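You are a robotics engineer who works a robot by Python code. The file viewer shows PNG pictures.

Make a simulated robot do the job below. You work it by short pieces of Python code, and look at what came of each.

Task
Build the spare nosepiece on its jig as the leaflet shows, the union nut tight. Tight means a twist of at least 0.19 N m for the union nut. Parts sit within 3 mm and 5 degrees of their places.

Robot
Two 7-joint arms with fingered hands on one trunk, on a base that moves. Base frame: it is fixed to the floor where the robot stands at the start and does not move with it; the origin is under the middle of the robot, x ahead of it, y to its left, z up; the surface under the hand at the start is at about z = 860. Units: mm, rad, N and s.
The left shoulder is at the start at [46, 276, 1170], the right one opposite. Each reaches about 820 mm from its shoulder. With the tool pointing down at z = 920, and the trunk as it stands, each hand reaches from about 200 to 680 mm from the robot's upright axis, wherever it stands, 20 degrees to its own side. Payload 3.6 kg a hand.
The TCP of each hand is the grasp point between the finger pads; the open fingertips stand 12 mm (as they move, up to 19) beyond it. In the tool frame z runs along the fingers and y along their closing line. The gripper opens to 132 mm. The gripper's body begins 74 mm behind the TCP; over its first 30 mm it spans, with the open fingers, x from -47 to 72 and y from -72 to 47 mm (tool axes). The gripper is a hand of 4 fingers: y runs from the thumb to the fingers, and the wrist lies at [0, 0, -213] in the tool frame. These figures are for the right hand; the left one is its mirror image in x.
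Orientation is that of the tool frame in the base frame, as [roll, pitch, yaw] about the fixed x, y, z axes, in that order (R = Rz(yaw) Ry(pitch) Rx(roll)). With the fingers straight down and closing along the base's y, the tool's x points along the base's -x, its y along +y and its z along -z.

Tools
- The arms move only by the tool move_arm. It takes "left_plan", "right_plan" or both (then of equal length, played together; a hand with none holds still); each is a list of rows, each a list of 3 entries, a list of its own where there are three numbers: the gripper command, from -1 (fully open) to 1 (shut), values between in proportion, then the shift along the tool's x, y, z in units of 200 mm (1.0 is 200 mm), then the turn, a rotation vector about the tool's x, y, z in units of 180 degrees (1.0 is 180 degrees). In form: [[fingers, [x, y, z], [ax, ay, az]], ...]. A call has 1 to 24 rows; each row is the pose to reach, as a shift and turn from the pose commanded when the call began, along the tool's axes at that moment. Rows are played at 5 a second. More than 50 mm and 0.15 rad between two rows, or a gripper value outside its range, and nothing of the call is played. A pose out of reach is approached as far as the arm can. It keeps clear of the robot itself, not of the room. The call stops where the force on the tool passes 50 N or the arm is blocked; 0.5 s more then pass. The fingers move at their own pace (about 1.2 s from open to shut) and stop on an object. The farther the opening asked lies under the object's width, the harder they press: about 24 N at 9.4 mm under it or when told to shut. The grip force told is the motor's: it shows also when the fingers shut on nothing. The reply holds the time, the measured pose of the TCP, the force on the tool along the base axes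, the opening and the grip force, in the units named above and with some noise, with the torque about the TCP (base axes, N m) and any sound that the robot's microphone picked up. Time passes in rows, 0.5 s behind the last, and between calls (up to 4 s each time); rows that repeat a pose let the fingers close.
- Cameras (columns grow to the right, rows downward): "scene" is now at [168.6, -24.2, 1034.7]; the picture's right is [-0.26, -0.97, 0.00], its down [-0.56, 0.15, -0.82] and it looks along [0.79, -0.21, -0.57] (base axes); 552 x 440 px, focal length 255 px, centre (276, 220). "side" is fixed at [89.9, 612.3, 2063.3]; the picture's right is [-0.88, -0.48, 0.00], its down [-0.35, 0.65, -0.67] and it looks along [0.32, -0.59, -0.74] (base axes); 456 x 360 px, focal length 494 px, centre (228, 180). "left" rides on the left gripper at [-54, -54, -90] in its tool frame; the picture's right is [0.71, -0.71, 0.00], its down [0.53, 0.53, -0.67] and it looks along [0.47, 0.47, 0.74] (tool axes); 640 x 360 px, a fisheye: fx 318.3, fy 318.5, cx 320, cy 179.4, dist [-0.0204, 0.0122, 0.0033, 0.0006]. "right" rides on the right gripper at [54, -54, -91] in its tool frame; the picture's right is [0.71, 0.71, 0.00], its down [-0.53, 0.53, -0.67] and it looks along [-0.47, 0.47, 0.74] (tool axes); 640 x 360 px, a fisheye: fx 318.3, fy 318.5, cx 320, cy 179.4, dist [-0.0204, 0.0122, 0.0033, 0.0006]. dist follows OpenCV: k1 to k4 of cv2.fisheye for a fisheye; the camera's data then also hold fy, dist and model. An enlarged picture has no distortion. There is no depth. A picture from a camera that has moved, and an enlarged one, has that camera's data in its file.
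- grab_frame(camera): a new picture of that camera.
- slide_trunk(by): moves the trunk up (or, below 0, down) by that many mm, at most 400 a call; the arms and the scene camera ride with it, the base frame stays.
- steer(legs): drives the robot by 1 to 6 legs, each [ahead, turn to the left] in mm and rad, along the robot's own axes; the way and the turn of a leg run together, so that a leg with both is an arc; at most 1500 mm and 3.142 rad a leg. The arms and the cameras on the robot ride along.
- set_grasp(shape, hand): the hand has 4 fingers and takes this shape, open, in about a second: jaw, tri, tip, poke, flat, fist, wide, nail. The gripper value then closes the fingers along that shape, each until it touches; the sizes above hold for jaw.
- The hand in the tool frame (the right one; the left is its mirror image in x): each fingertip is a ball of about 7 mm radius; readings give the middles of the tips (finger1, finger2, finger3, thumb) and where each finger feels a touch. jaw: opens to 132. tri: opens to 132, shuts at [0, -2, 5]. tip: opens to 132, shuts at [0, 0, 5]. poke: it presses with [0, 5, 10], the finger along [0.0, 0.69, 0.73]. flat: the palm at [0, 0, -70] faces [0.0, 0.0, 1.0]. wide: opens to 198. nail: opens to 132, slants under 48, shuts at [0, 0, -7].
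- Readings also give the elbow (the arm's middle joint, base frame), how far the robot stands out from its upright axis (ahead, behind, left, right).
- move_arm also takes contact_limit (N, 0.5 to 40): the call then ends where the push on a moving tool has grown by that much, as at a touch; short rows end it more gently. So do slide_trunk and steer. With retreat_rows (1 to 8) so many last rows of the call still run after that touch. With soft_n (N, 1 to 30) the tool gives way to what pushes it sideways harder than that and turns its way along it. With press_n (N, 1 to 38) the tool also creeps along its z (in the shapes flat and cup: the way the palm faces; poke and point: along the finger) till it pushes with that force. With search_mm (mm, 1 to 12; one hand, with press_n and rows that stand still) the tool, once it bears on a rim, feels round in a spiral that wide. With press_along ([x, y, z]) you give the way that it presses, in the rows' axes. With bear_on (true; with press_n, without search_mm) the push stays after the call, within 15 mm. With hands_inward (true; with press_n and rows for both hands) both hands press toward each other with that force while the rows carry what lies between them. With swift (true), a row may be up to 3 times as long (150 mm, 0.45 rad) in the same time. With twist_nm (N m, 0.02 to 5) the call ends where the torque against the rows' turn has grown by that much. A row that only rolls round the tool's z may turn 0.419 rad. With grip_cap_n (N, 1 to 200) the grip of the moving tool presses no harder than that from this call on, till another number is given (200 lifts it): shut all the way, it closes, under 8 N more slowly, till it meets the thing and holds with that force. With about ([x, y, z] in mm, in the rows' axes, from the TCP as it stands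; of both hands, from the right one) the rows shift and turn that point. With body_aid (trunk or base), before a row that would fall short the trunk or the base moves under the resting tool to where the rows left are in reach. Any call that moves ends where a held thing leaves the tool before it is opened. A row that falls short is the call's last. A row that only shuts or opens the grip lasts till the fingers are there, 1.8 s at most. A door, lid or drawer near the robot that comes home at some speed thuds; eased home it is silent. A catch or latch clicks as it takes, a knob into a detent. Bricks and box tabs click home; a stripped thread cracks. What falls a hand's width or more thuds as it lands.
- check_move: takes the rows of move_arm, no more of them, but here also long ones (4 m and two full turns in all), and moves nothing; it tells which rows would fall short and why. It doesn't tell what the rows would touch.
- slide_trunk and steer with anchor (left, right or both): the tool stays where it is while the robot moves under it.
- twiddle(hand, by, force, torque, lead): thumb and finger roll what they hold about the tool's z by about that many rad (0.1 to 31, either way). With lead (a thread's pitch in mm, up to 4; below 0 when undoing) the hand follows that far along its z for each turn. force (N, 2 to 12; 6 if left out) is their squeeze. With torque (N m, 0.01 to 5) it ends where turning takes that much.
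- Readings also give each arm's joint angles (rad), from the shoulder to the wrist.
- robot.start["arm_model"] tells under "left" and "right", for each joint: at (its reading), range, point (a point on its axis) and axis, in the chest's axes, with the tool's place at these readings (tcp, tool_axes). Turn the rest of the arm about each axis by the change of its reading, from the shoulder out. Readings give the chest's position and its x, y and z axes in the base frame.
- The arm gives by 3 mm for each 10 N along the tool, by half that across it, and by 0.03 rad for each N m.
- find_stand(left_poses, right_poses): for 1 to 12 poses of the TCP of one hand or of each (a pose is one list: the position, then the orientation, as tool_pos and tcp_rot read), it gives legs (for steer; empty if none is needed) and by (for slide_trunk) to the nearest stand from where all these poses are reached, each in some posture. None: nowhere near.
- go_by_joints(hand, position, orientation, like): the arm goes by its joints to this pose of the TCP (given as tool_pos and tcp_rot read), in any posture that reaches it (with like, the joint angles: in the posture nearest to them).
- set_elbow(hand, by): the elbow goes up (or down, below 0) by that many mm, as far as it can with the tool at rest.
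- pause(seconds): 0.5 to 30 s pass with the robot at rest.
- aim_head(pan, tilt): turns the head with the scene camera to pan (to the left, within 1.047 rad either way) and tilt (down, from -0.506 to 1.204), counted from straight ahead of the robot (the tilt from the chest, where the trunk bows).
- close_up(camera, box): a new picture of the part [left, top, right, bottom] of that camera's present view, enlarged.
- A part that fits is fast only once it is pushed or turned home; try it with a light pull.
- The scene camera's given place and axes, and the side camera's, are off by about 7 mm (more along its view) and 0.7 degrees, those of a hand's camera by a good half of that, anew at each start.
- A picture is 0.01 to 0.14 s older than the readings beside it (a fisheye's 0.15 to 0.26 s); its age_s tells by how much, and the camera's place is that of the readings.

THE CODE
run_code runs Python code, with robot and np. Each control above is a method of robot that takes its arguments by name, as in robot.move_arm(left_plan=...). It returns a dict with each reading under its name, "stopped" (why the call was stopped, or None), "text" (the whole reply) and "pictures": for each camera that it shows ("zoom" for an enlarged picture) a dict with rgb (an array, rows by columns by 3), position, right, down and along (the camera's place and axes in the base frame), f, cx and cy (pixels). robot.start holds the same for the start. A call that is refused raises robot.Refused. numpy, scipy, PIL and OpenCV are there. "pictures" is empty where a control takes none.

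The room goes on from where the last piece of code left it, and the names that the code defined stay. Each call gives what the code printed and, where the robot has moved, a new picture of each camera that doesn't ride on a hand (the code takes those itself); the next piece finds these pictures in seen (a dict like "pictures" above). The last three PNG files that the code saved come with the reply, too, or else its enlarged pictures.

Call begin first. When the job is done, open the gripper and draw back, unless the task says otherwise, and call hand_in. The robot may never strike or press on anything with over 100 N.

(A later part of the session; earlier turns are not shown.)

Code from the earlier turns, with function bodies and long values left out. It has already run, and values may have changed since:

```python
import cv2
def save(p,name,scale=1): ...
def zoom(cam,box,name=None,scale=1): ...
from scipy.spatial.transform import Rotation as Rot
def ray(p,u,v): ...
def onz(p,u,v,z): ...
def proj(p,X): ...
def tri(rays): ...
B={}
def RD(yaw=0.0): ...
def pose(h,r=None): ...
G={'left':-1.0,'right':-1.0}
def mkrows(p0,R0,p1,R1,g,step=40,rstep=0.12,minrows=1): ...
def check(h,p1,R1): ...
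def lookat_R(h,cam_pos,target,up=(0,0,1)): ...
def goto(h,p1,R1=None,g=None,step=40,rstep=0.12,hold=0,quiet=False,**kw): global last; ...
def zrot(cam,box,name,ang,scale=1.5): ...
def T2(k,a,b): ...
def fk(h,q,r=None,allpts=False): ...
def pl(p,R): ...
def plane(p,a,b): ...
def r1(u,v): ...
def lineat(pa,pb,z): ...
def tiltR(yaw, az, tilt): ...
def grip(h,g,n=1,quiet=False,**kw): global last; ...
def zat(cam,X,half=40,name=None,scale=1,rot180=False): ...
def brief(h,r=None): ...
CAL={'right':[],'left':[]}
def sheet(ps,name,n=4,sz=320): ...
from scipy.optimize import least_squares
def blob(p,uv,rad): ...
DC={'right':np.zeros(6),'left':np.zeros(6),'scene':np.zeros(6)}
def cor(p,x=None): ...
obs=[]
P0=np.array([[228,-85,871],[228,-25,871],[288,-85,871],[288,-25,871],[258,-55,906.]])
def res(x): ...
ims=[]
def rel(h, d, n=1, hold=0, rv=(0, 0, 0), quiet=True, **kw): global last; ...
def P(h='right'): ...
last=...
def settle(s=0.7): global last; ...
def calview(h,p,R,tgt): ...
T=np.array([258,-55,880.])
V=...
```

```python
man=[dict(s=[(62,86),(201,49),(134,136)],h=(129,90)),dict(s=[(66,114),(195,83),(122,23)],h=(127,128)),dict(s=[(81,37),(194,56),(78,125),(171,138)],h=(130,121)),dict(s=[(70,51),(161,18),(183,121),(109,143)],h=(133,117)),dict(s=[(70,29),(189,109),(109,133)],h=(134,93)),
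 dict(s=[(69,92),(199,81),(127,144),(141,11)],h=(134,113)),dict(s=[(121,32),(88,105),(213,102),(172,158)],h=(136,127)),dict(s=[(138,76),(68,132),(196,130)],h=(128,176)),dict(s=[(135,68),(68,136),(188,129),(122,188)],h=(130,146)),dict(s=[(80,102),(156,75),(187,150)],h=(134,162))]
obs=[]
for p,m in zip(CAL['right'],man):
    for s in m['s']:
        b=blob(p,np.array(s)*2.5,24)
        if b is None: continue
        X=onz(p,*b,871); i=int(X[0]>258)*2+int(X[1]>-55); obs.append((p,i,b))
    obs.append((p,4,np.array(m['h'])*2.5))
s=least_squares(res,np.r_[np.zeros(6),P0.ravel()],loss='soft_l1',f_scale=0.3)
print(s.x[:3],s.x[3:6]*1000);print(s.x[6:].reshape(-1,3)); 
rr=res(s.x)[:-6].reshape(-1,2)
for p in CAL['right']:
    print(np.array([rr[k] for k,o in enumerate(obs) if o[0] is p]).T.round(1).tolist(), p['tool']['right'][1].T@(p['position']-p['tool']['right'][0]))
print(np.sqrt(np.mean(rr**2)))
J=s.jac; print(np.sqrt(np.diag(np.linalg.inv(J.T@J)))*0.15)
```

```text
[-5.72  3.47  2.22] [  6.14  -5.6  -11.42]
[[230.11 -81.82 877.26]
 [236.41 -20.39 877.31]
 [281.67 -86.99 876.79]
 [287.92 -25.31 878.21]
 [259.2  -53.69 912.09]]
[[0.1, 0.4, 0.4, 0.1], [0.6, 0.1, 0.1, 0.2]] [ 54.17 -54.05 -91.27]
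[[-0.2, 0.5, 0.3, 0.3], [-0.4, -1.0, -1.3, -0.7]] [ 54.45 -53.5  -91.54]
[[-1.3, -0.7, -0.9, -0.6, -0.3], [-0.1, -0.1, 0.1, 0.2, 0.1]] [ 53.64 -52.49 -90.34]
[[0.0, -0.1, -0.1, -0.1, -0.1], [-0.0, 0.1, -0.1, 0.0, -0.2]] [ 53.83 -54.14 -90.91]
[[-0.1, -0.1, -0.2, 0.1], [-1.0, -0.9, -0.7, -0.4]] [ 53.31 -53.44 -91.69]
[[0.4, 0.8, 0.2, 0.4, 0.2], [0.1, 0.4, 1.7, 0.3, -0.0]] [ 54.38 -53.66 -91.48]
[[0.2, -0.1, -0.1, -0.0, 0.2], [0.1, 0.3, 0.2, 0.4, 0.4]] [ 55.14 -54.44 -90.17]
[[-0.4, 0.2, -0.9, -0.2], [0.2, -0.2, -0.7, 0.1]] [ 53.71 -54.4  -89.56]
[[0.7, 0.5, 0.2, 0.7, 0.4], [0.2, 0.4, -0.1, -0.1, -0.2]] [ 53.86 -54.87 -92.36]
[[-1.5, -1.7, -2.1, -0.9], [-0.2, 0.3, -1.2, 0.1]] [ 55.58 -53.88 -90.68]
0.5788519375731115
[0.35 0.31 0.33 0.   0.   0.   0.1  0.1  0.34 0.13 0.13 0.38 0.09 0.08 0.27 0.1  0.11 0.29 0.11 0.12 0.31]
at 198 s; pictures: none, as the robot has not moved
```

```python
for i in range(4):
    settle(0.5); r=robot.grab_frame(camera='right'); f=r['pictures']['right']; pt,Rt=pose('right')
    print(pt,f['position'],Rt.T@(f['position']-pt),(Rt.T@f['along'])*1000,(Rt.T@f['right'])*1000)
print(r.keys())
NOM=np.mean([p['tool']['right'][1].T@(p['position']-p['tool']['right'][0]) for p in CAL['right']],0)
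NA={k:np.mean([p['tool']['right'][1].T@p[k] for p in CAL['right']],0) for k in('right','down','along')}
print(NOM,[ (p['tool']['right'][1].T@p['along']-NA['along'])*1000 for p in CAL['right']])
def cor2(p,x):
    q=dict(p); pt,R=p['tool']['right']; q['position']=pt+R@NOM
    for k in NA: q[k]=R@NA[k]
    return cor(q,x)
def res2(x):
    P=x[6:].reshape(-1,3); out=[]
    for p,i,b in obs:
        q=cor2(p,x[:6]); out+=list((proj(q,P[i])-b)/q['f']*np.linalg.norm(P[i]-q['position'])*(0.6 if i==4 else 1))
    return np.r_[out,x[:3]*0.01,x[3:6]*5]
s2=least_squares(res2,np.r_[np.zeros(6),P0.ravel()],loss='soft_l1',f_scale=0.3)
print(s2.x[:3],s2.x[3:6]*1000);print(s2.x[6:].reshape(-1,3)); print(np.sqrt(np.mean(res2(s2.x)[:-6]**2)))
```

```text
[220.2 -98.6 973.4] [ 183.6 -166.2 1064.5] [ 55.48 -53.91 -90.68] [-471.69  472.68  744.33] [707.68 706.5   -0.19]
[220.2 -98.6 973.4] [ 183.6 -166.2 1064.5] [ 55.48 -53.91 -90.68] [-471.81  472.74  744.33] [707.68 706.5   -0.09]
[220.3 -98.6 973.4] [ 183.6 -166.3 1064.5] [ 55.61 -53.98 -90.68] [-471.81  472.74  744.23] [707.68 706.5   -0.09]
[220.3 -98.6 973.4] [ 183.6 -166.3 1064.6] [ 55.61 -53.98 -90.78] [-471.81  472.74  744.23] [707.65 706.6   -0.09]
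dict_keys(['stopped', 'text', 'taken', 'pictures'])
[ 54.21 -53.89 -91.  ] [array([ 1.87, -1.09,  1.85]), array([-2.05, -0.38, -0.97]), array([-1.58, -0.48, -0.72]), array([ 0.75,  0.98, -0.21]), array([-0.78,  1.07, -1.17]), array([-1.29, -0.68, -0.34]), array([-0.77, -0.68,  0.01]), array([ 1.42,  1.6 , -0.22]), array([ 1.78, -0.19,  1.25]), array([ 0.64, -0.16,  0.51])]
[-6.29  6.23  3.1 ] [12.67  0.24  9.68]
[[230.14 -80.81 877.68]
 [237.59 -20.23 877.75]
 [281.19 -87.06 877.15]
 [288.32 -26.38 878.56]
 [259.5  -53.57 912.49]]
0.5495571646018602
at 200 s; pictures: scene, side
```

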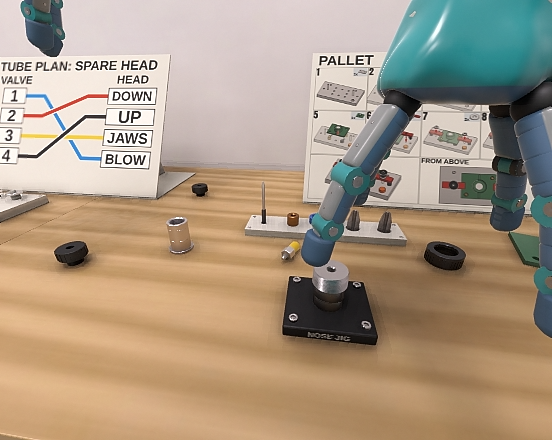

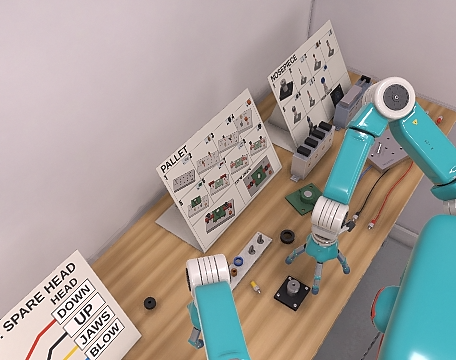

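```python
goto('right',[258,-55,950],RD(1.5),step=20,quiet=True); settle(1.0)
f=robot.grab_frame(camera='right')['pictures']['right']; u,v=proj(f,[259,-54,909]); box=[float(u-60),float(v-60),float(u+60),float(v+60)]
z0=zoom('right',box); pt0,_=pose('right'); c0=z0['position'].copy()
def track(z0,z1,uv,h=60):
    a=cv2.cvtColor(z0['rgb'],cv2.COLOR_RGB2GRAY); b=cv2.cvtColor(z1['rgb'],cv2.COLOR_RGB2GRAY)
    u,v=int(uv[0]),int(uv[1]); t=a[v-h:v+h,u-h:u+h]; m=cv2.matchTemplate(b,t,cv2.TM_CCOEFF_NORMED); _,mx,_,(x,y)=cv2.minMaxLoc(m)
    dx=(m[y,x-1]-m[y,x+1])/(2*(m[y,x-1]-2*m[y,x]+m[y,x+1])); dy=(m[y-1,x]-m[y+1,x])/(2*(m[y-1,x]-2*m[y,x]+m[y+1,x]))
    return np.array([x+h+dx-u+uv[0],y+h+dy-v+uv[1]]),mx
uv=proj(z0,[259,-54,909]); cum=np.zeros(3)
for d in [[2,0,0],[-1,0,0],[-1,0,0],[0,1,0],[0,-0.5,0],[0,-0.5,0],[0.5,0,0],[0.5,0,0],[0,-2,0],[-1,2,0]]:
    rel('right',d,1); settle(0.7); cum+=d
    z1=zoom('right',box); w,mx=track(z0,z1,uv,150)
    print('cmd',cum[:2],'seen',(onz(z0,*uv,909)-onz(z0,*w,909))[:2],'tool',(pose('right')[0]-pt0),'cam',z1['position']-c0,round(mx,2))
save(z1,'a.png')
```

```text
cmd [2. 0.] seen [1.76 0.17] tool [ 1.9 -0.3 -0.4] cam [ 1.9  0.1 -0.2] 0.96
cmd [1. 0.] seen [0.54 0.26] tool [ 0.5  0.4 -0.6] cam [ 1.9 -0.5 -0.9] 0.99
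cmd [0. 0.] seen [0.12 0.14] tool [0.3 0.5 1.4] cam [ 0.8 -1.7  1.4] 1.0
cmd [0. 1.] seen [-0.09  1.12] tool [-0.1  0.6 -0.3] cam [ 1.4  0.  -0.7] 0.99
cmd [0.  0.5] seen [ 0.08 -0.13] tool [ 0.   0.3 -1. ] cam [ 0.  -1.9 -0.1] 1.0
cmd [0. 0.] seen [-0.06 -0.94] tool [ 0.1 -0.5 -0.2] cam [1.8 0.  0.3] 0.99
cmd [0.5 0. ] seen [0.64 0.06] tool [0.7 0.1 0. ] cam [ 1.3 -0.8 -0.1] 0.99
cmd [1. 0.] seen [0.7 0.1] tool [0.8 0.1 0.1] cam [ 1.4 -0.8 -0.1] 0.99
cmd [ 1. -2.] seen [ 0.68 -2.4 ] tool [ 1.1 -3.5 -0.3] cam [ 2.4 -3.3 -1. ] 0.94
cmd [0. 0.] seen [-0.49 -1.05] tool [-0.3 -0.8 -0.1] cam [ 0.  -1.8 -0.3] 0.98
at 215 s; pictures: scene, side, a.png
```

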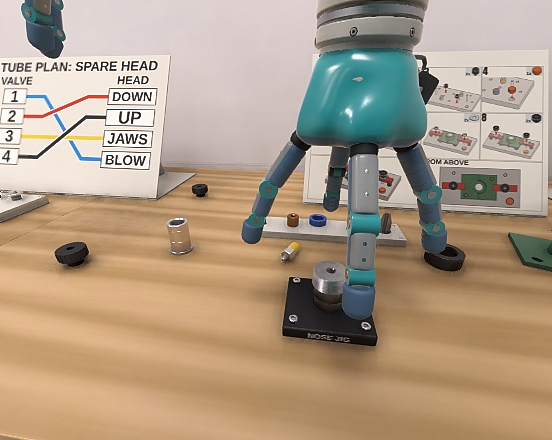

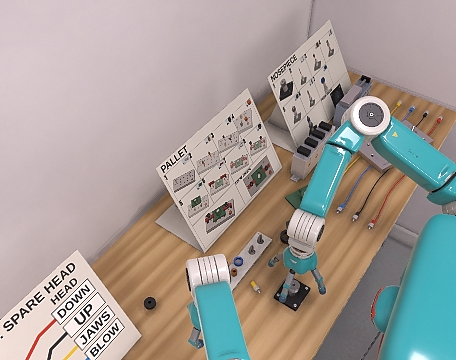

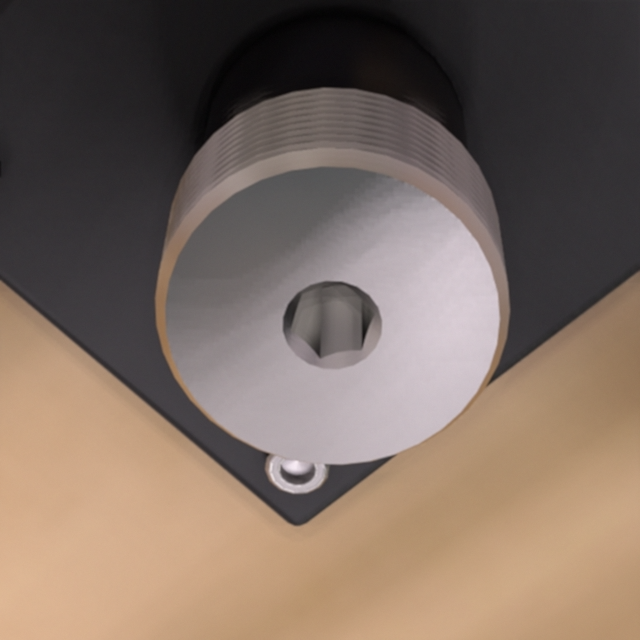

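```python
NOMP={'right':np.array([54.2,-53.9,-91.]),'left':np.array([-54.2,-53.9,-90.5])}
def avgcam(p):
    h=p['cam']
    if h not in NOMP: return p
    q=dict(p); pt,R=p['tool'][h]; q['position']=0.5*(p['position']+pt+R@NOMP[h]); return q
def cor(p,x=None):
    h=p['cam']; x=DC[h] if x is None else x
    p=avgcam(p)
    R=p['tool'][h][1] if h!='scene' else np.stack([p['right'],p['down'],p['along']],1)
    D=R@Rot.from_rotvec(x[3:]).as_matrix()@R.T
    q=dict(p); q['position']=p['position']+R@x[:3]
    for k in('right','down','along'): q[k]=D@p[k]
    return q
def bundle(h,views,obs,P0,prior):
    n=len(views); idx={id(p):k for k,p in enumerate(views)}; m=len(P0)
    def rs(x):
        Pp=x[6:6+3*m].reshape(-1,3); E=x[6+3*m:].reshape(n,6); out=[]
        qs=[]
        for k,p in enumerate(views):
            qs.append(cor(p,x[:6]+E[k]*np.array([1,1,1,1e-3,1e-3,1e-3])))
        for p,i,b in obs:
            q=qs[idx[id(p)]]; out+=list((proj(q,Pp[i])-b)/q['f']*np.linalg.norm(Pp[i]-q['position'])/(0.25 if i==4 else 0.15))
        return np.r_[out,x[:3]/4,x[3:6]/0.007,(E[:,:3]/0.45).ravel(),(E[:,3:]/1.0).ravel(),prior(Pp)]
    s=least_squares(rs,np.r_[np.zeros(6),P0.ravel(),np.zeros(6*n)],loss='soft_l1',f_scale=2)
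    sd=np.sqrt(np.diag(np.linalg.inv(s.jac.T@s.jac)))
    print('cam',s.x[:3],s.x[3:6]*1000,'sd',sd[:3],sd[3:6]*1000,'rms',np.sqrt(np.mean(s.fun[:2*len(obs)]**2)))
    return s.x[:6],s.x[6:6+3*m].reshape(-1,3)
DC['right'],JP=bundle('right',CAL['right'],obs,P0,lambda P:np.r_[(P[4,2]-908.5)/0.7,(P[:4,2]-P[:4,2].mean())/0.1])
print(JP)
print('jig yaw',np.degrees(np.arctan2(*(JP[2]+JP[3]-JP[0]-JP[1])[[1,0]])),np.degrees(np.arctan2(*(JP[1]+JP[3]-JP[0]-JP[2])[[1,0]]))-90,JP[:4].mean(0))
def rect(q,c,half=12,n=480,grid=2):
    # top view at height c[2]: picture up = +x, picture left = +y
    s=np.linspace(half,-half,n); X=np.stack(np.broadcast_arrays(c[0]+s[:,None],c[1]+s[None,:],c[2]),-1)
    uv=(proj(q,X)-0.5).astype(np.float32); im=cv2.remap(q['rgb'],uv[...,0],uv[...,1],cv2.INTER_CUBIC)
    if grid:
        for g in np.arange(-(half//grid)*grid,half+.01,grid):
            k=int(round((half-g)/(2*half)*(n-1))); col=(255,0,0) if abs(g)<1e-6 else (0,255,0)
            cv2.line(im,(k,0),(k,8),col,1);cv2.line(im,(0,k),(8,k),col,1);cv2.line(im,(k,n-9),(k,n),col,1);cv2.line(im,(n-9,k),(n,k),col,1)
        cv2.drawMarker(im,(n//2,n//2),(255,0,0),cv2.MARKER_CROSS,12,1)
    return im
zj=zat('right',JP[4],30); Bj=dict(B['jig'])
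sheet([rect(cor(zj),JP[4],7,420,1),rect(cor(CAL['right'][8]),JP[4],7,420,1),rect(Bj,[258.4,-54.7,908],7,420,1)],'a.png',3,420)
```

```text
cam [-4.26  4.04  4.88] [ 5.52 -8.71  3.15] sd [0.66 0.63 1.15] [2.24 2.31 4.76] rms 1.597883957908201
[[229.8  -81.59 874.52]
 [236.92 -20.03 874.58]
 [281.43 -87.47 874.26]
 [288.42 -25.85 874.65]
 [259.34 -53.73 908.94]]
jig yaw -6.472794425661999 -6.535780197607124 [259.14 -53.73 874.5 ]
at 215 s; pictures: a.png
```

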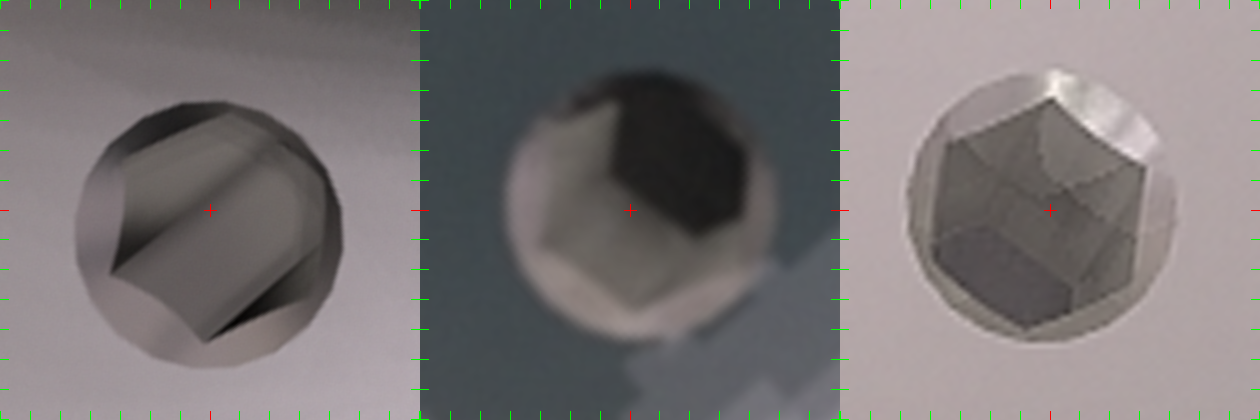

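```python
JIG=np.array([259.3,-53.7,908.9]); JY=np.radians(-6.5)
C={h:list(pose(h)) for h in('left','right')}
def blend(h,gp=0.3,gr=0.3):
    p,R=pose(h); C[h][0]=C[h][0]+gp*(p-C[h][0]); C[h][1]=C[h][1]@Rot.from_rotvec(gr*Rot.from_matrix(C[h][1].T@R).as_rotvec()).as_matrix()
def mv(h,p1=None,R1=None,g=None,step=30,rstep=0.12,hold=0,quiet=False,wait=0.7,bl=0.3,**kw):
    global last
    if g is not None: G[h]=g
    p1=C[h][0].copy() if p1 is None else np.array(p1,float)
    R1=C[h][1].copy() if R1 is None else R1
    big=np.linalg.norm(p1-C[h][0])>30
    while True:
        p0,R0=C[h]
        rows=mkrows(p0,R0,p1,R1,G[h],step,rstep)
        more=len(rows)+hold>24
        rows=rows[:20] if more else rows+[rows[-1]]*hold
        last=robot.move_arm(**{h+'_plan':rows},**kw)
        if last['stopped']: break
        C[h]=[p0+R0@np.array(rows[-1][1])*200,R0@Rot.from_rotvec(np.array(rows[-1][2])*np.pi).as_matrix()]
        if not more: break
    st=last['stopped']; txt=last['text']
    if st or 'out of reach' in txt: brief(h)
    if wait or st: settle(max(wait,0.5))
    if st or 'out of reach' in txt: C[h]=list(pose(h))
    elif wait and bl: blend(h,bl*(1.5 if big else 1),bl)
    if not quiet: brief(h)
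    return st
def dmv(h,d,**kw): return mv(h,C[h][0]+np.array(d,float),**kw)
def zat(cam,X,half=40,name=None,scale=1):
    f=robot.grab_frame(camera=cam)['pictures'][cam]
    f['tool']={h:pose(h) for h in('left','right')}; f['cam']=cam
    u,v=proj(cor(f) if cam!='side' else f,X); H,W=f['rgb'].shape[:2]
    hv=half if cam in('left','right') else half*H/W
    u=np.clip(u,half,W-half); v=np.clip(v,hv,H-hv)
    p=zoom(cam,[float(u-half),float(v-hv),float(u+half),float(v+hv)])
    p['tool']=f['tool']; p['cam']=cam
    if name: save(p,name,scale)
    return p
BIT=np.array([429.4,18.3,894.])
mv('right',[262,-55,1000],RD(0.8),g=0.0,quiet=True)
mv('right',[429,18,985],RD(0.8))
b1=zat('right',BIT+[0,0,8],40,'a.png'); print(last['right_joint angles'])
mv('right',[429,18,985],RD(2.9))
b2=zat('right',BIT+[0,0,8],40,'b.png')
for b in(b1,b2): print(proj(cor(b),[[429.4,18.3,939],[429.4,18.3,894],[429.4,18.3,871]]))
```

```text
t=219.8 right p=[429.9  18.6 983.3] tilt=[ 1 -1] yaw=45.6 F=[0.1, -0.3, -0.2] T=[-0.02, 0.0, -0.02] w=64.9 gf=0.1 j7=1.702  right_mean force: [-0.24, -0.08, -0.04]
[1.901, 0.202, -1.751, 0.834, -1.03, 1.382, 1.702]
t=224.4 right p=[427.7  18.1 986.8] tilt=[0 2] yaw=166.0 F=[-0.5, -0.4, -0.6] T=[0.01, 0.0, 0.01] w=64.9 gf=0.0 j7=-0.354  right_mean force: [-0.13, 0.3, 0.45]
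[[316.86 570.45]
 [318.28 297.71]
 [318.82 194.5 ]]
[[316.14 561.34]
 [318.69 300.26]
 [319.65 201.22]]
at 224 s; pictures: scene, side, a.png, b.png
```

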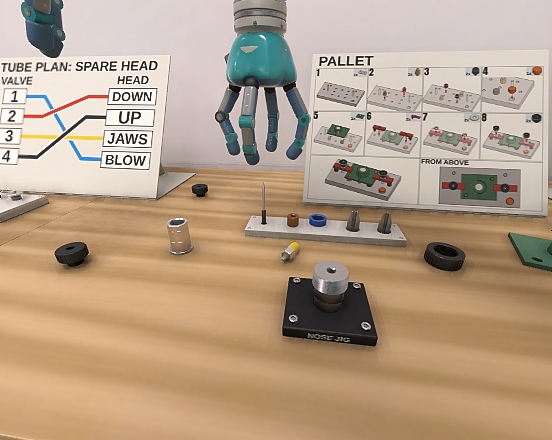

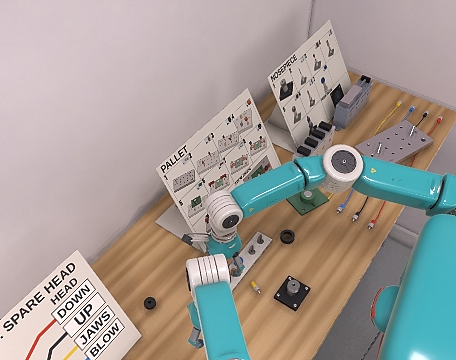

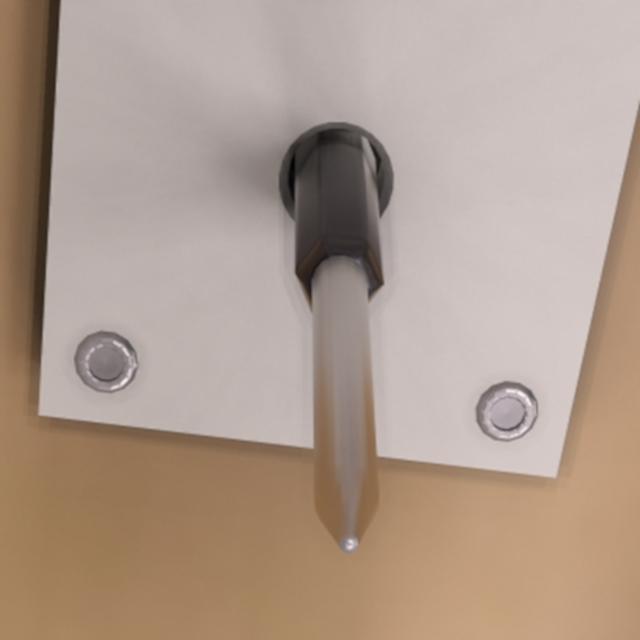

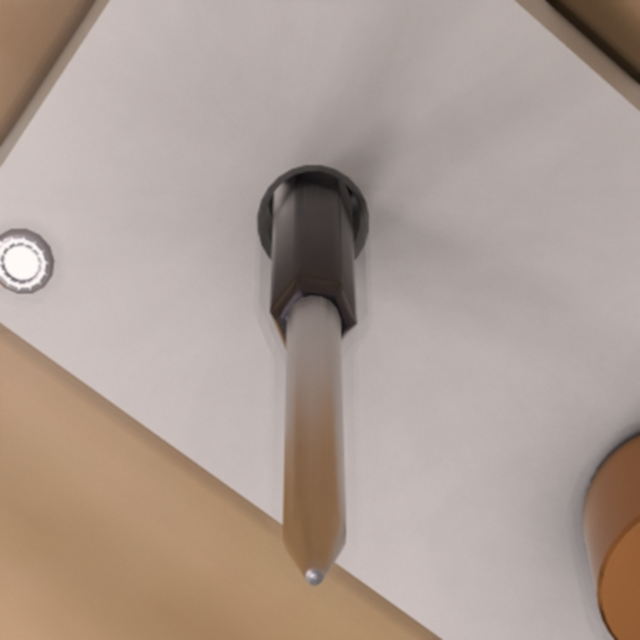

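```python
q1,q2=cor(b1),cor(b2)
print(tri([ray(q1,349,544),ray(q2,313,577)]),tri([ray(q1,336,178),ray(q2,313,218)]))
Xt,_=tri([ray(q1,349,544),ray(q2,313,577)])
c=[Xt[0],Xt[1],894.5]
sheet([rect(q1,c,7,420,1),rect(q2,c,7,420,1),rect(B['bit'],[428.45,17.28,893.4],7,420,1)],'a.png',3,420)
```

```text
(array([427.36,  17.39, 937.01]), [0.060101658938080615, 0.06010165893814898]) (array([427.62,  17.62, 869.33]), [0.32140450065756315, 0.32140450065758364])
at 224 s; pictures: a.png
```

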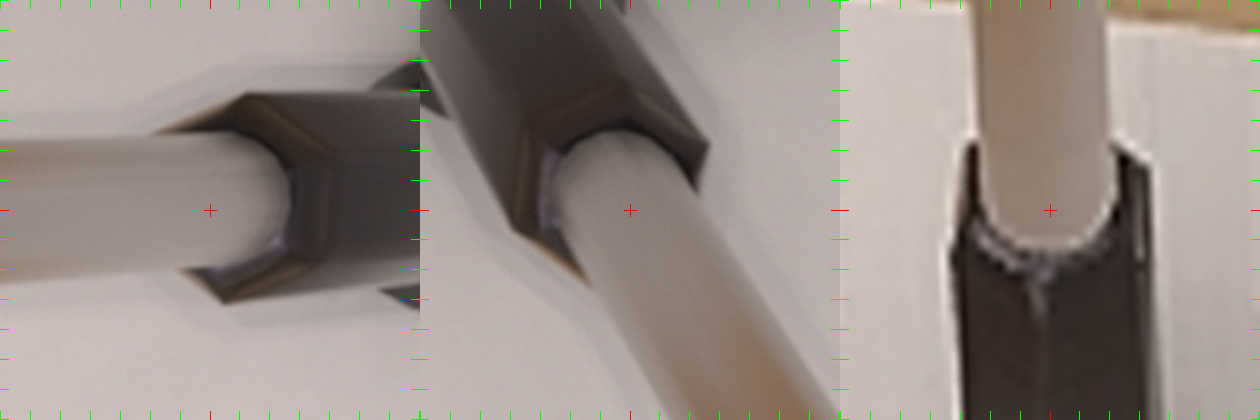

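```python
YB=np.radians(173.5)
mv('right',[427.5,17.5,960],RD(YB),g=0.62,step=15)
mv('right',[427.5,17.5,915],RD(YB),step=8,contact_limit=4)
def toolpts(h,pts):
    p,R=pose(h); return p+np.asarray(pts,float)@R.T
def handcam(p):
    # camera of an enlarged hand picture in the tool frame (rigid, calibrated)
    h=p['cam']; R=p['tool'][h][1]; x=DC[h]; D=Rot.from_rotvec(x[3:]).as_matrix()
    q=dict(p); q['position']=NOMP[h]+x[:3]
    for k in('right','down','along'): q[k]=D@NAX[h][k]
    return q
NAX={'right':NA}
def mark(im,uvs,col=(255,0,0),s=10):
    for u,v in np.atleast_2d(uvs): cv2.drawMarker(im,(int(round(u-0.5)),int(round(v-0.5))),col,cv2.MARKER_CROSS,s,1)
    return im
def axview(h,half=70,zc=10,zs=(-40,-20,0,5,20,40)):
    z=zat(h,toolpts(h,[0,0,zc]),half); q=handcam(z); im=z['rgb'].copy()
    mark(im,proj(q,[[0,0,k] for k in zs])); mark(im,proj(q,np.array(last[h+'_fingertips'])),(0,255,0))
    return z,q,im
z,q,im=axview('right',90); save(im,'a.png')
sc=zat('scene',[427.5,17.5,905],30,'b.png',1.3)
```

```text
t=225.9 right p=[429.   18.3 961.4] tilt=[ 3 -1] yaw=173.6 F=[-0.3, 0.1, -1.0] T=[0.01, 0.04, 0.0] w=26.2 gf=0.1 j7=-0.471  right_mean force: [0.12, -0.13, -0.1]
t=228.8 right p=[427.6  16.5 914.3] tilt=[ 3 -1] yaw=173.6 F=[0.5, 0.6, -0.1] T=[0.02, -0.04, 0.0] w=26.2 gf=0.0 j7=-0.471  right_mean force: [-0.13, -0.11, 0.0]
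at 229 s; pictures: scene, side, a.png, b.png
```

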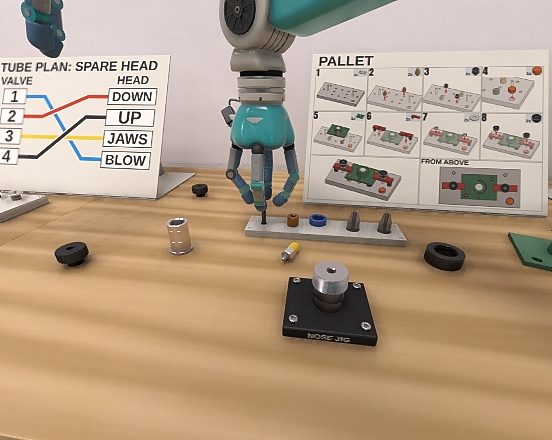

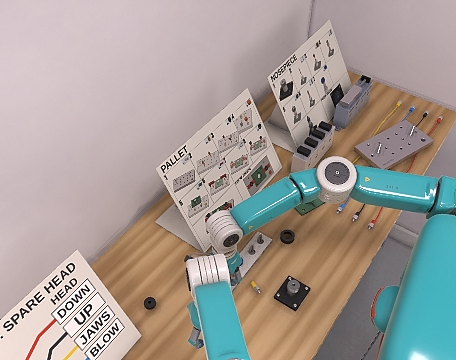

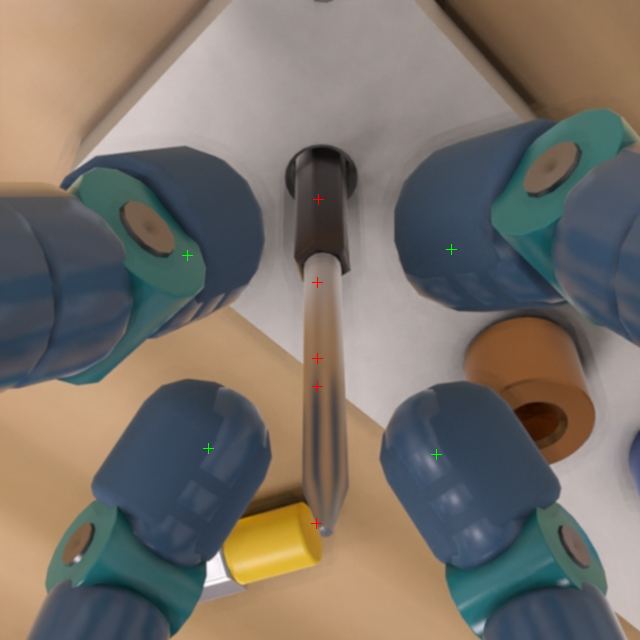

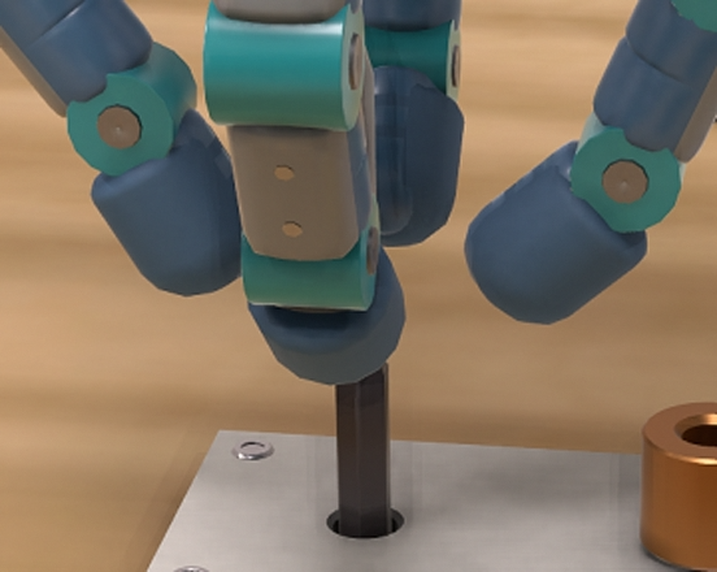

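```python
def viewpose(h,tgt,az,dist,el,off=0.0):
    # camera looks toward azimuth az, el degrees down; off: optical axis raised above the target by so many degrees
    a=np.radians(az);e=np.radians(el); d=np.array([np.cos(a)*np.cos(e),np.sin(a)*np.cos(e),-np.sin(e)])
    cp=np.array(tgt,float)-dist*d; e2=np.radians(el-off)
    return lookat_R(h,cp,cp+np.array([np.cos(a)*np.cos(e2),np.sin(a)*np.cos(e2),-np.sin(e2)]),up=(0,0,-1))
pL,RL=viewpose('left',[427.5,17.5,895],-51.5,320,24)
print(pL,RL[:,2])
mv('left',[300,230,1080],RD(1.3),g=-1,quiet=True)
mv('left',[290,220,1070],RD(2.6),quiet=True); print(last['left_joint angles'])
print(check('left',pL,RL))
```

```text
[312.14 162.53 973.57] [ 0.26 -0.32 -0.91]
[2.402, 1.096, -2.206, 1.983, -0.892, 1.126, 1.915]
every row is in reach
left fingertips at the last pose, as now bent (base frame): [[244.0, 166.0, 948.0], [303.0, 92.0, 991.0], [383.0, 157.0, 991.0], [324.0, 230.0, 949.0]]
at 236 s; pictures: scene, side
```

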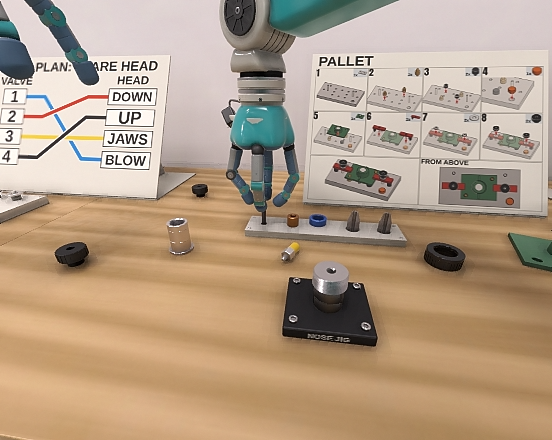

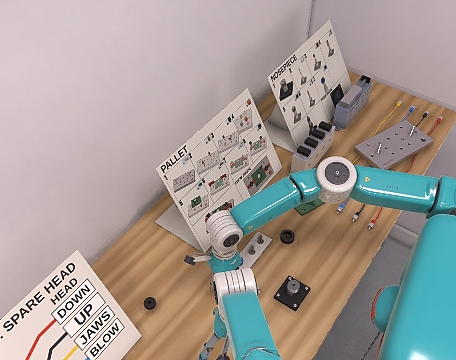

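```python
mv('left',pL,RL,step=20)
def up(p): return np.ascontiguousarray(np.rot90(p['rgb'] if isinstance(p,dict) else p,2))
l1=zat('left',[427.5,17.5,900],45); save(up(l1),'a.png')
```

```text
t=238.2 left p=[312.7 161.8 974.3] tilt=[ 262 -322] yaw=170.8 F=[0.1, -0.1, 0.5] T=[-0.02, -0.03, -0.02] w=131.3 gf=0.1 j7=2.812  left_mean force: [-0.02, -0.02, 0.35]
at 238 s; pictures: scene, side, a.png
```

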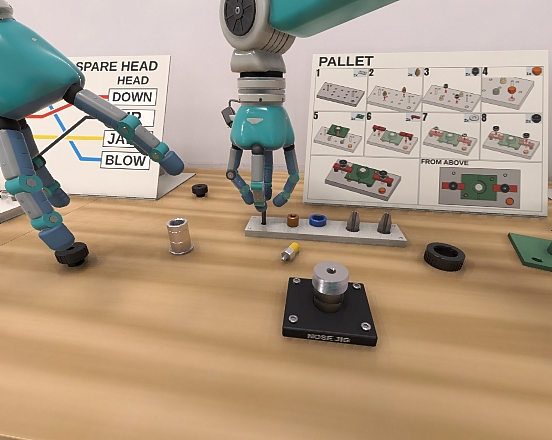

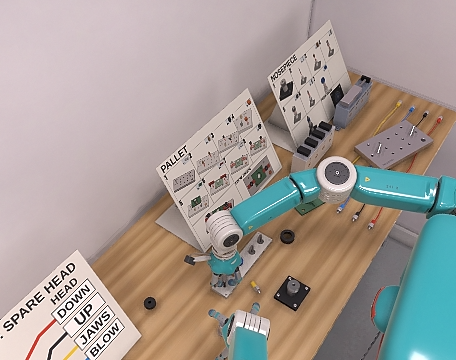

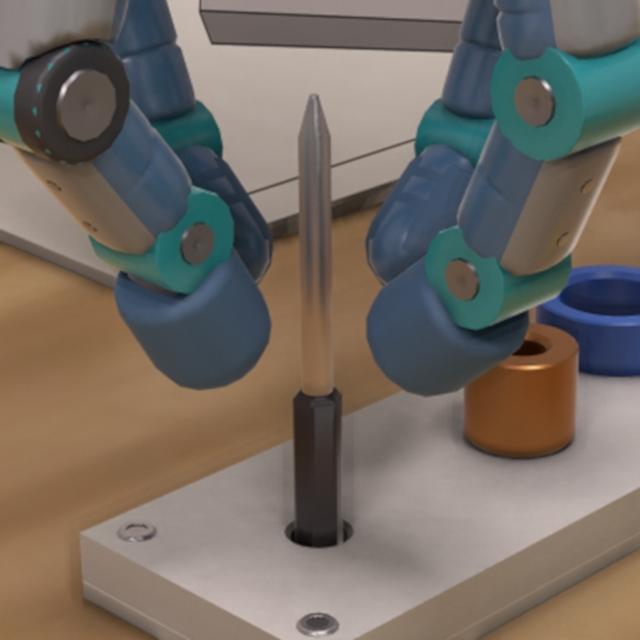

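```python
def azv(a): return np.array([np.cos(np.radians(a)),np.sin(np.radians(a)),0])
dmv('right',0.4*azv(38.5)+[0,0,-21],step=5,contact_limit=4,bl=0)
mv('right',g=0.74,hold=2,bl=0)
l1=zat('left',[427.5,17.5,895],45); z,q,im=axview('right',90)
save(np.hstack([up(l1),im]),'a.png')
```

```text
t=240.4 right p=[427.7  18.4 893.8] tilt=[ 3 -1] yaw=173.6 F=[-0.8, 0.3, -0.5] T=[-0.01, -0.01, -0.04] w=26.2 gf=0.1 j7=-0.478  right_mean force: [0.1, -0.14, 0.2]
t=242.6 right p=[427.8  18.4 893.9] tilt=[ 3 -1] yaw=173.6 F=[0.3, 0.1, -0.1] T=[-0.03, 0.01, -0.02] w=15.9 gf=0.1 j7=-0.478  right_mean force: [0.07, -0.03, 0.44]
at 243 s; pictures: scene, side, a.png
```

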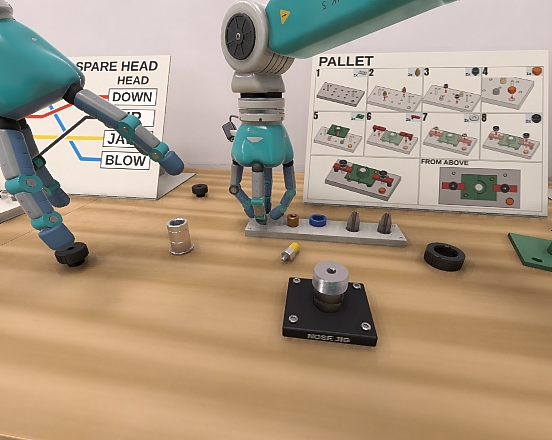

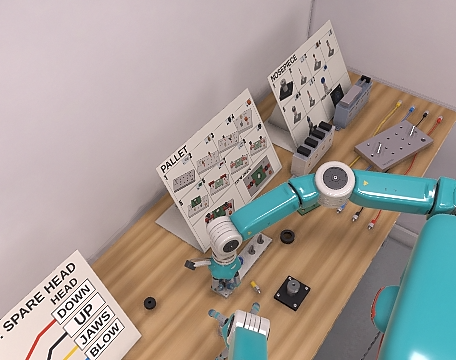

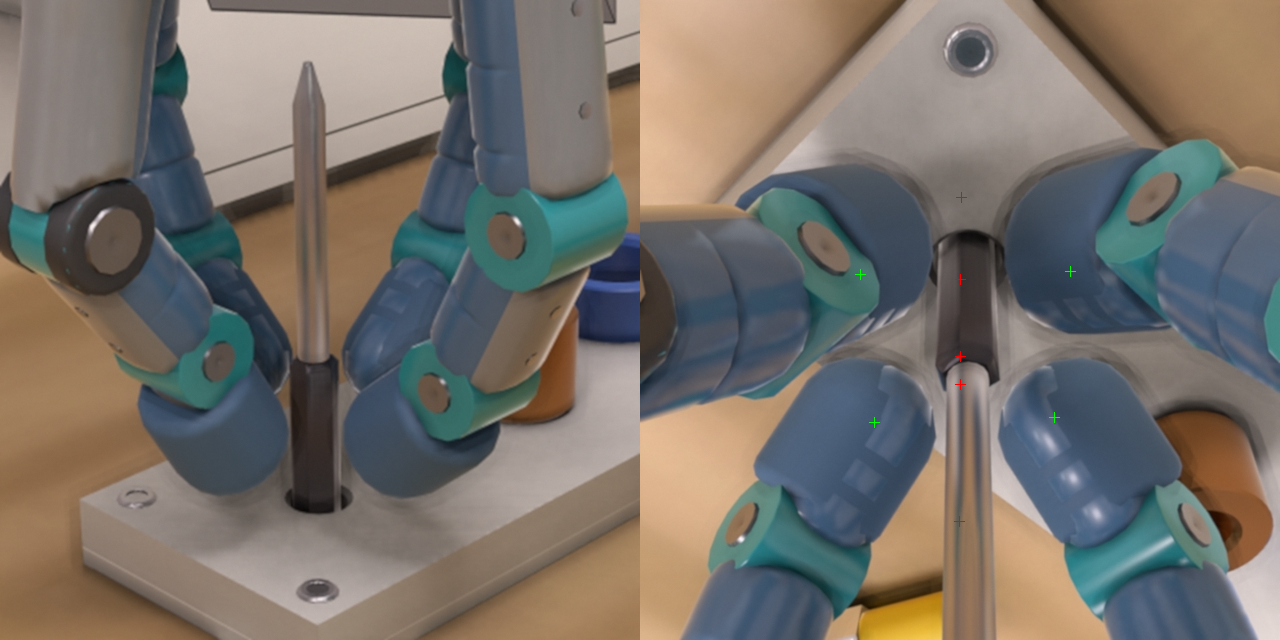

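```python
mv('right',g=1.0,hold=3,bl=0,grip_cap_n=10)
print(last['right_fingertips'])
l2=zat('left',[427.5,17.5,895],45); z,q,im=axview('right',90)
save(np.hstack([up(l2),im]),'a.png')
```

```text
t=245.3 right p=[427.8  18.5 893.8] tilt=[ 3 -1] yaw=173.6 F=[0.3, 0.3, -0.8] T=[0.02, -0.03, -0.03] w=2.0 gf=9.7 j7=-0.478  right_mean force: [0.05, 0.06, -0.11] right_touch: [[3.6, 2.6, 5.0], [0.3, 4.4, 5.8], [-2.8, 1.8, 5.0], [0.4, -0.7, 5.5]]
[[7.0, -0.2, 4.7], [-0.4, 8.7, 5.5], [-6.3, 0.3, 5.0], [0.0, -5.1, 4.4]]
at 245 s; pictures: scene, side, a.png
```

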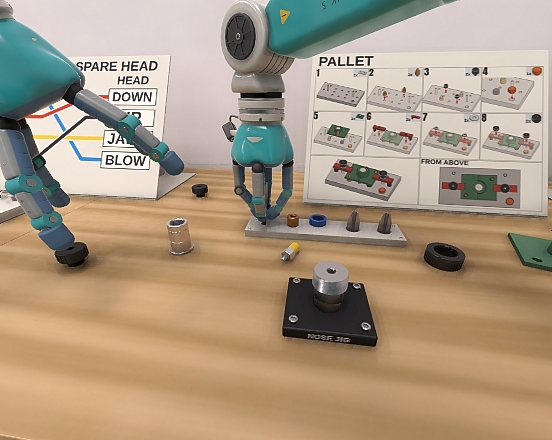

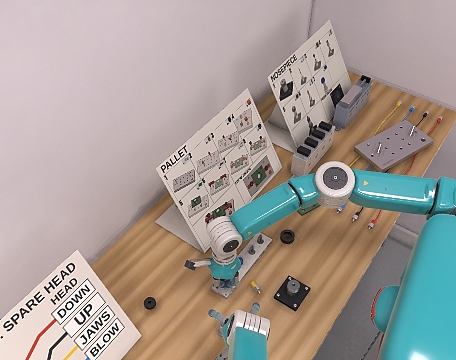

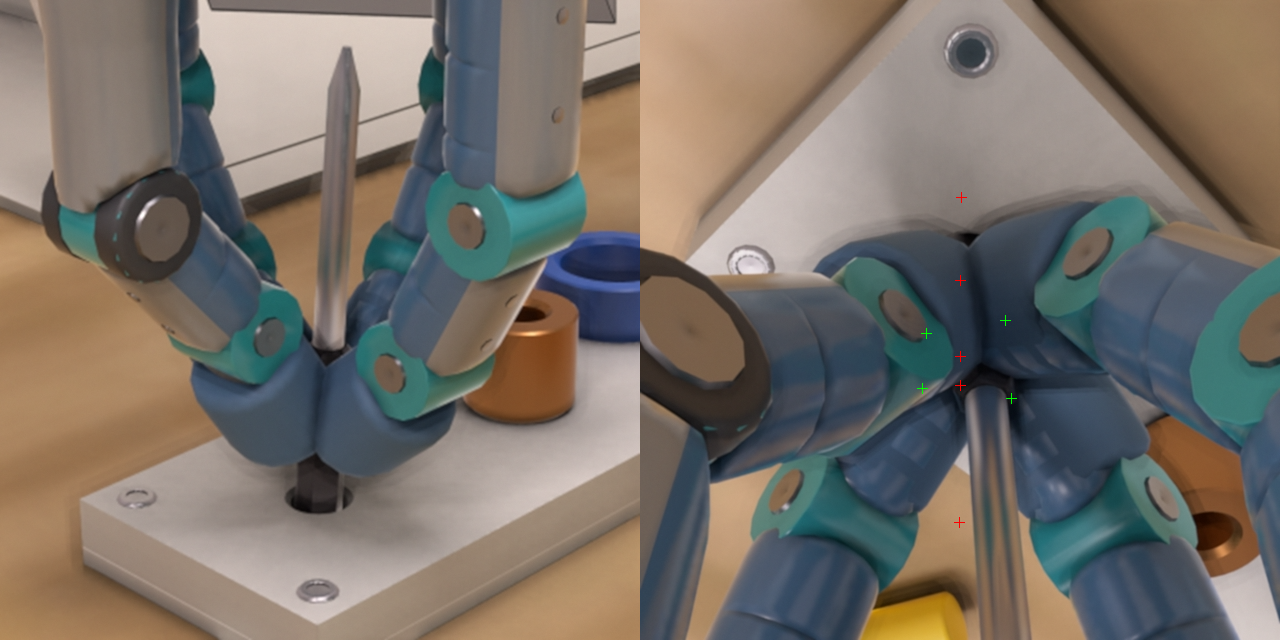

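```python
mv('right',g=0.76,hold=3,bl=0)
l1=zat('left',[427.5,17.5,895],45)
dmv('right',C['right'][1]@np.array([-0.3,-1.8,0]),bl=0)
l2=zat('left',[427.5,17.5,895],45); z,q,im=axview('right',90)
sheet([up(l1),up(l2),im],'a.png',3,426)
```

```text
t=247.6 right p=[427.8  18.4 893.9] tilt=[ 3 -1] yaw=173.6 F=[-0.6, -0.1, 0.0] T=[0.0, 0.0, 0.01] w=15.9 gf=0.2 j7=-0.478  right_mean force: [0.26, 0.01, -0.06]
t=248.8 right p=[426.7  19.6 893.2] tilt=[ 3 -1] yaw=173.6 F=[-0.2, 0.0, 0.3] T=[-0.01, 0.04, 0.0] w=15.9 gf=0.1 j7=-0.475  right_mean force: [-0.11, -0.23, -0.27]
at 249 s; pictures: scene, side, a.png
```

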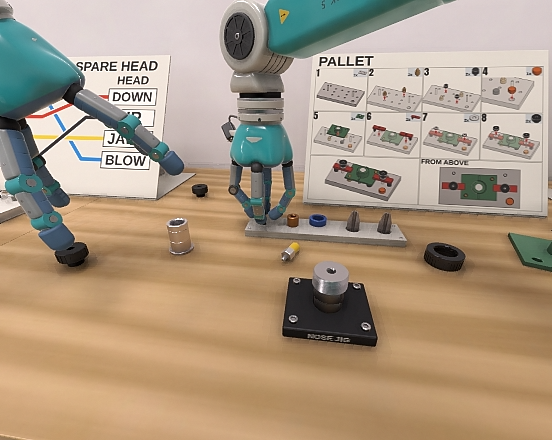

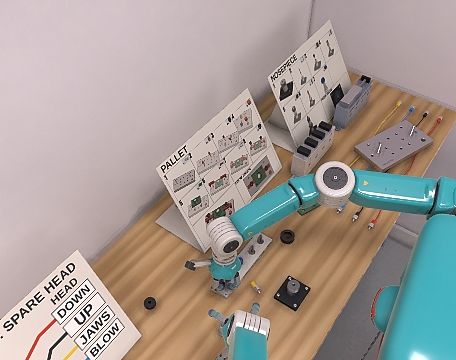

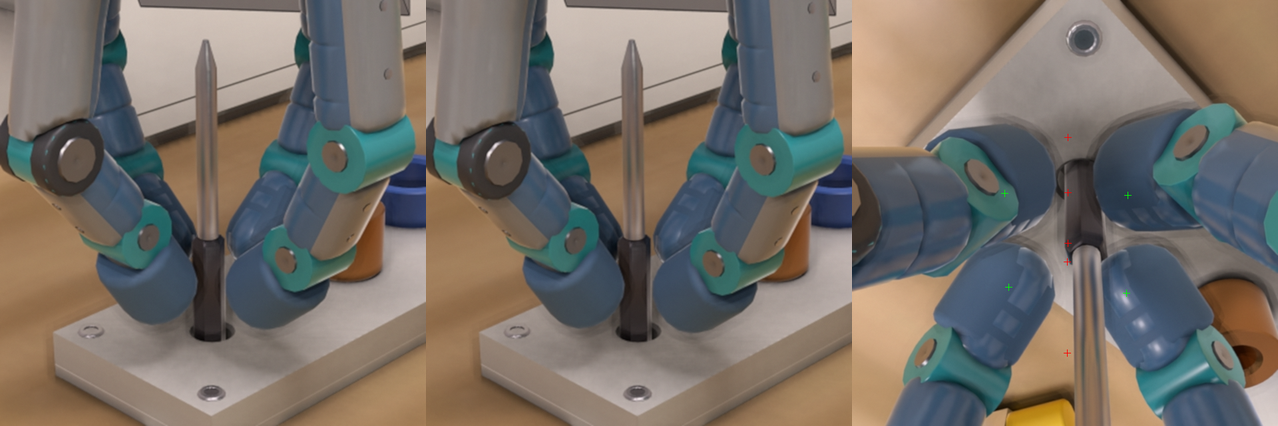

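```python
mv('right',g=1.0,hold=3,bl=0,grip_cap_n=10)
print(last['right_fingertips'])
l2=zat('left',[427.5,17.5,895],45); z,q,im=axview('right',90)
save(np.hstack([up(l2),im]),'a.png')
```

```text
t=251.3 right p=[426.6  19.5 893.1] tilt=[ 3 -1] yaw=173.6 F=[-0.3, -0.7, -0.2] T=[-0.02, 0.01, 0.0] w=2.1 gf=10.0 j7=-0.475  right_mean force: [0.18, -0.02, 0.03] right_touch: [[3.7, 2.5, 5.9], [-0.4, 5.1, 5.6], [-3.9, 2.3, 5.9], [0.3, -1.2, 3.9]]
[[6.6, 0.4, 6.0], [0.4, 9.5, 4.9], [-6.9, -0.3, 5.7], [-0.6, -6.3, 3.9]]
at 251 s; pictures: scene, side, a.png
```

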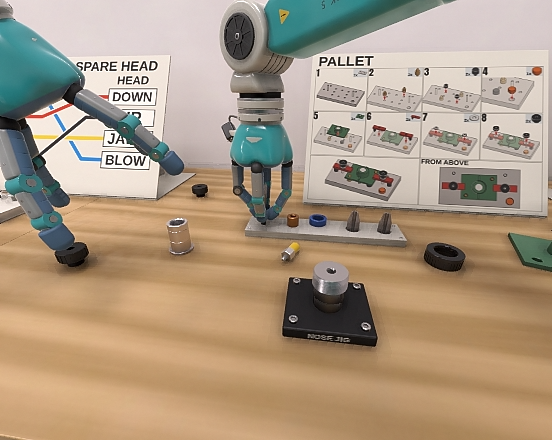

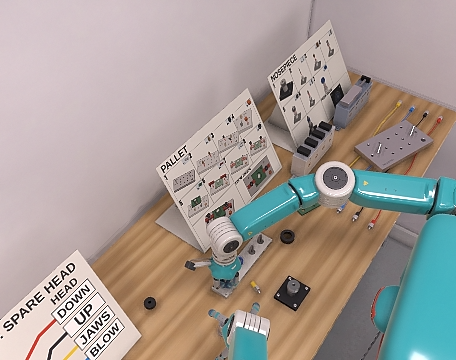

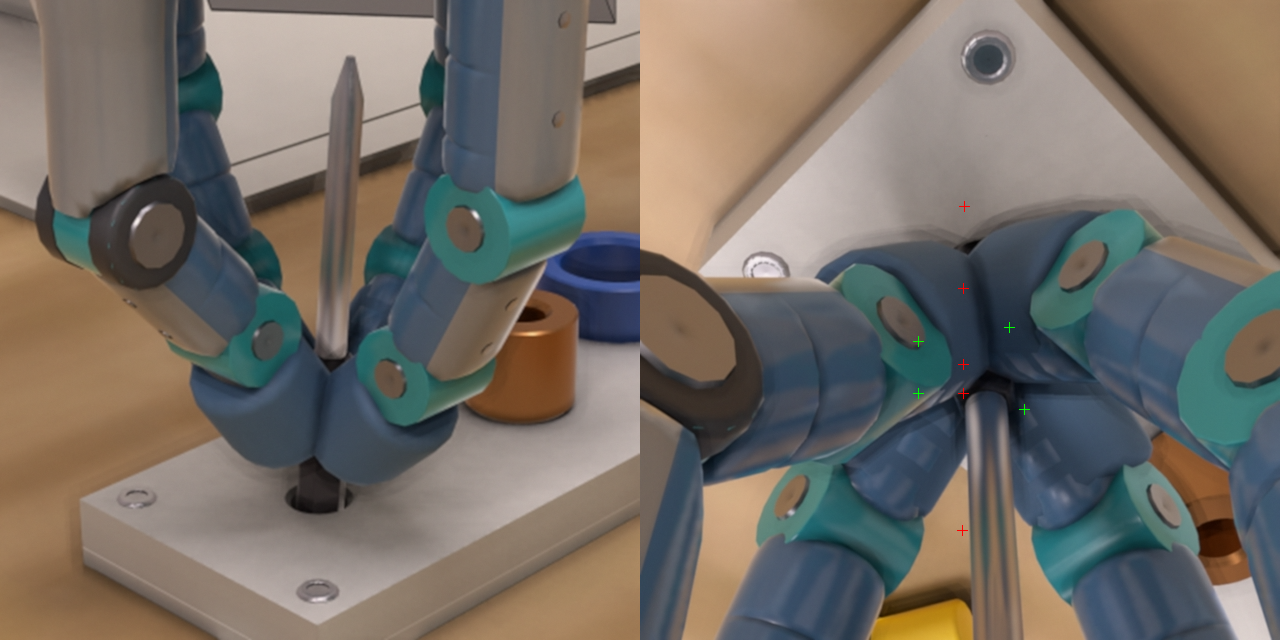

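```python
dmv('right',[0,0,14],step=3,bl=0,quiet=True)
dmv('right',[0,0,16],step=8,bl=0)
l2=zat('left',[427.5,17.5,928],50); z,q,im=axview('right',110,zc=-15)
save(np.hstack([l2['rgb'],z['rgb']]),'a.png')
sc=zat('scene',[427.5,17.5,915],30,'b.png',1.3)
```

```text
t=255.1 right p=[429.4  18.8 924.8] tilt=[ 3 -1] yaw=173.6 F=[0.0, -0.2, 0.1] T=[-0.02, -0.03, 0.03] w=2.0 gf=10.0 j7=-0.471  right_mean force: [-0.18, -0.1, -0.24] right_touch: [[4.1, 2.0, 6.3], [0.2, 4.5, 4.9], [-3.7, 2.2, 7.0], [0.0, -1.2, 4.0]]
at 255 s; pictures: scene, side, a.png, b.png
```

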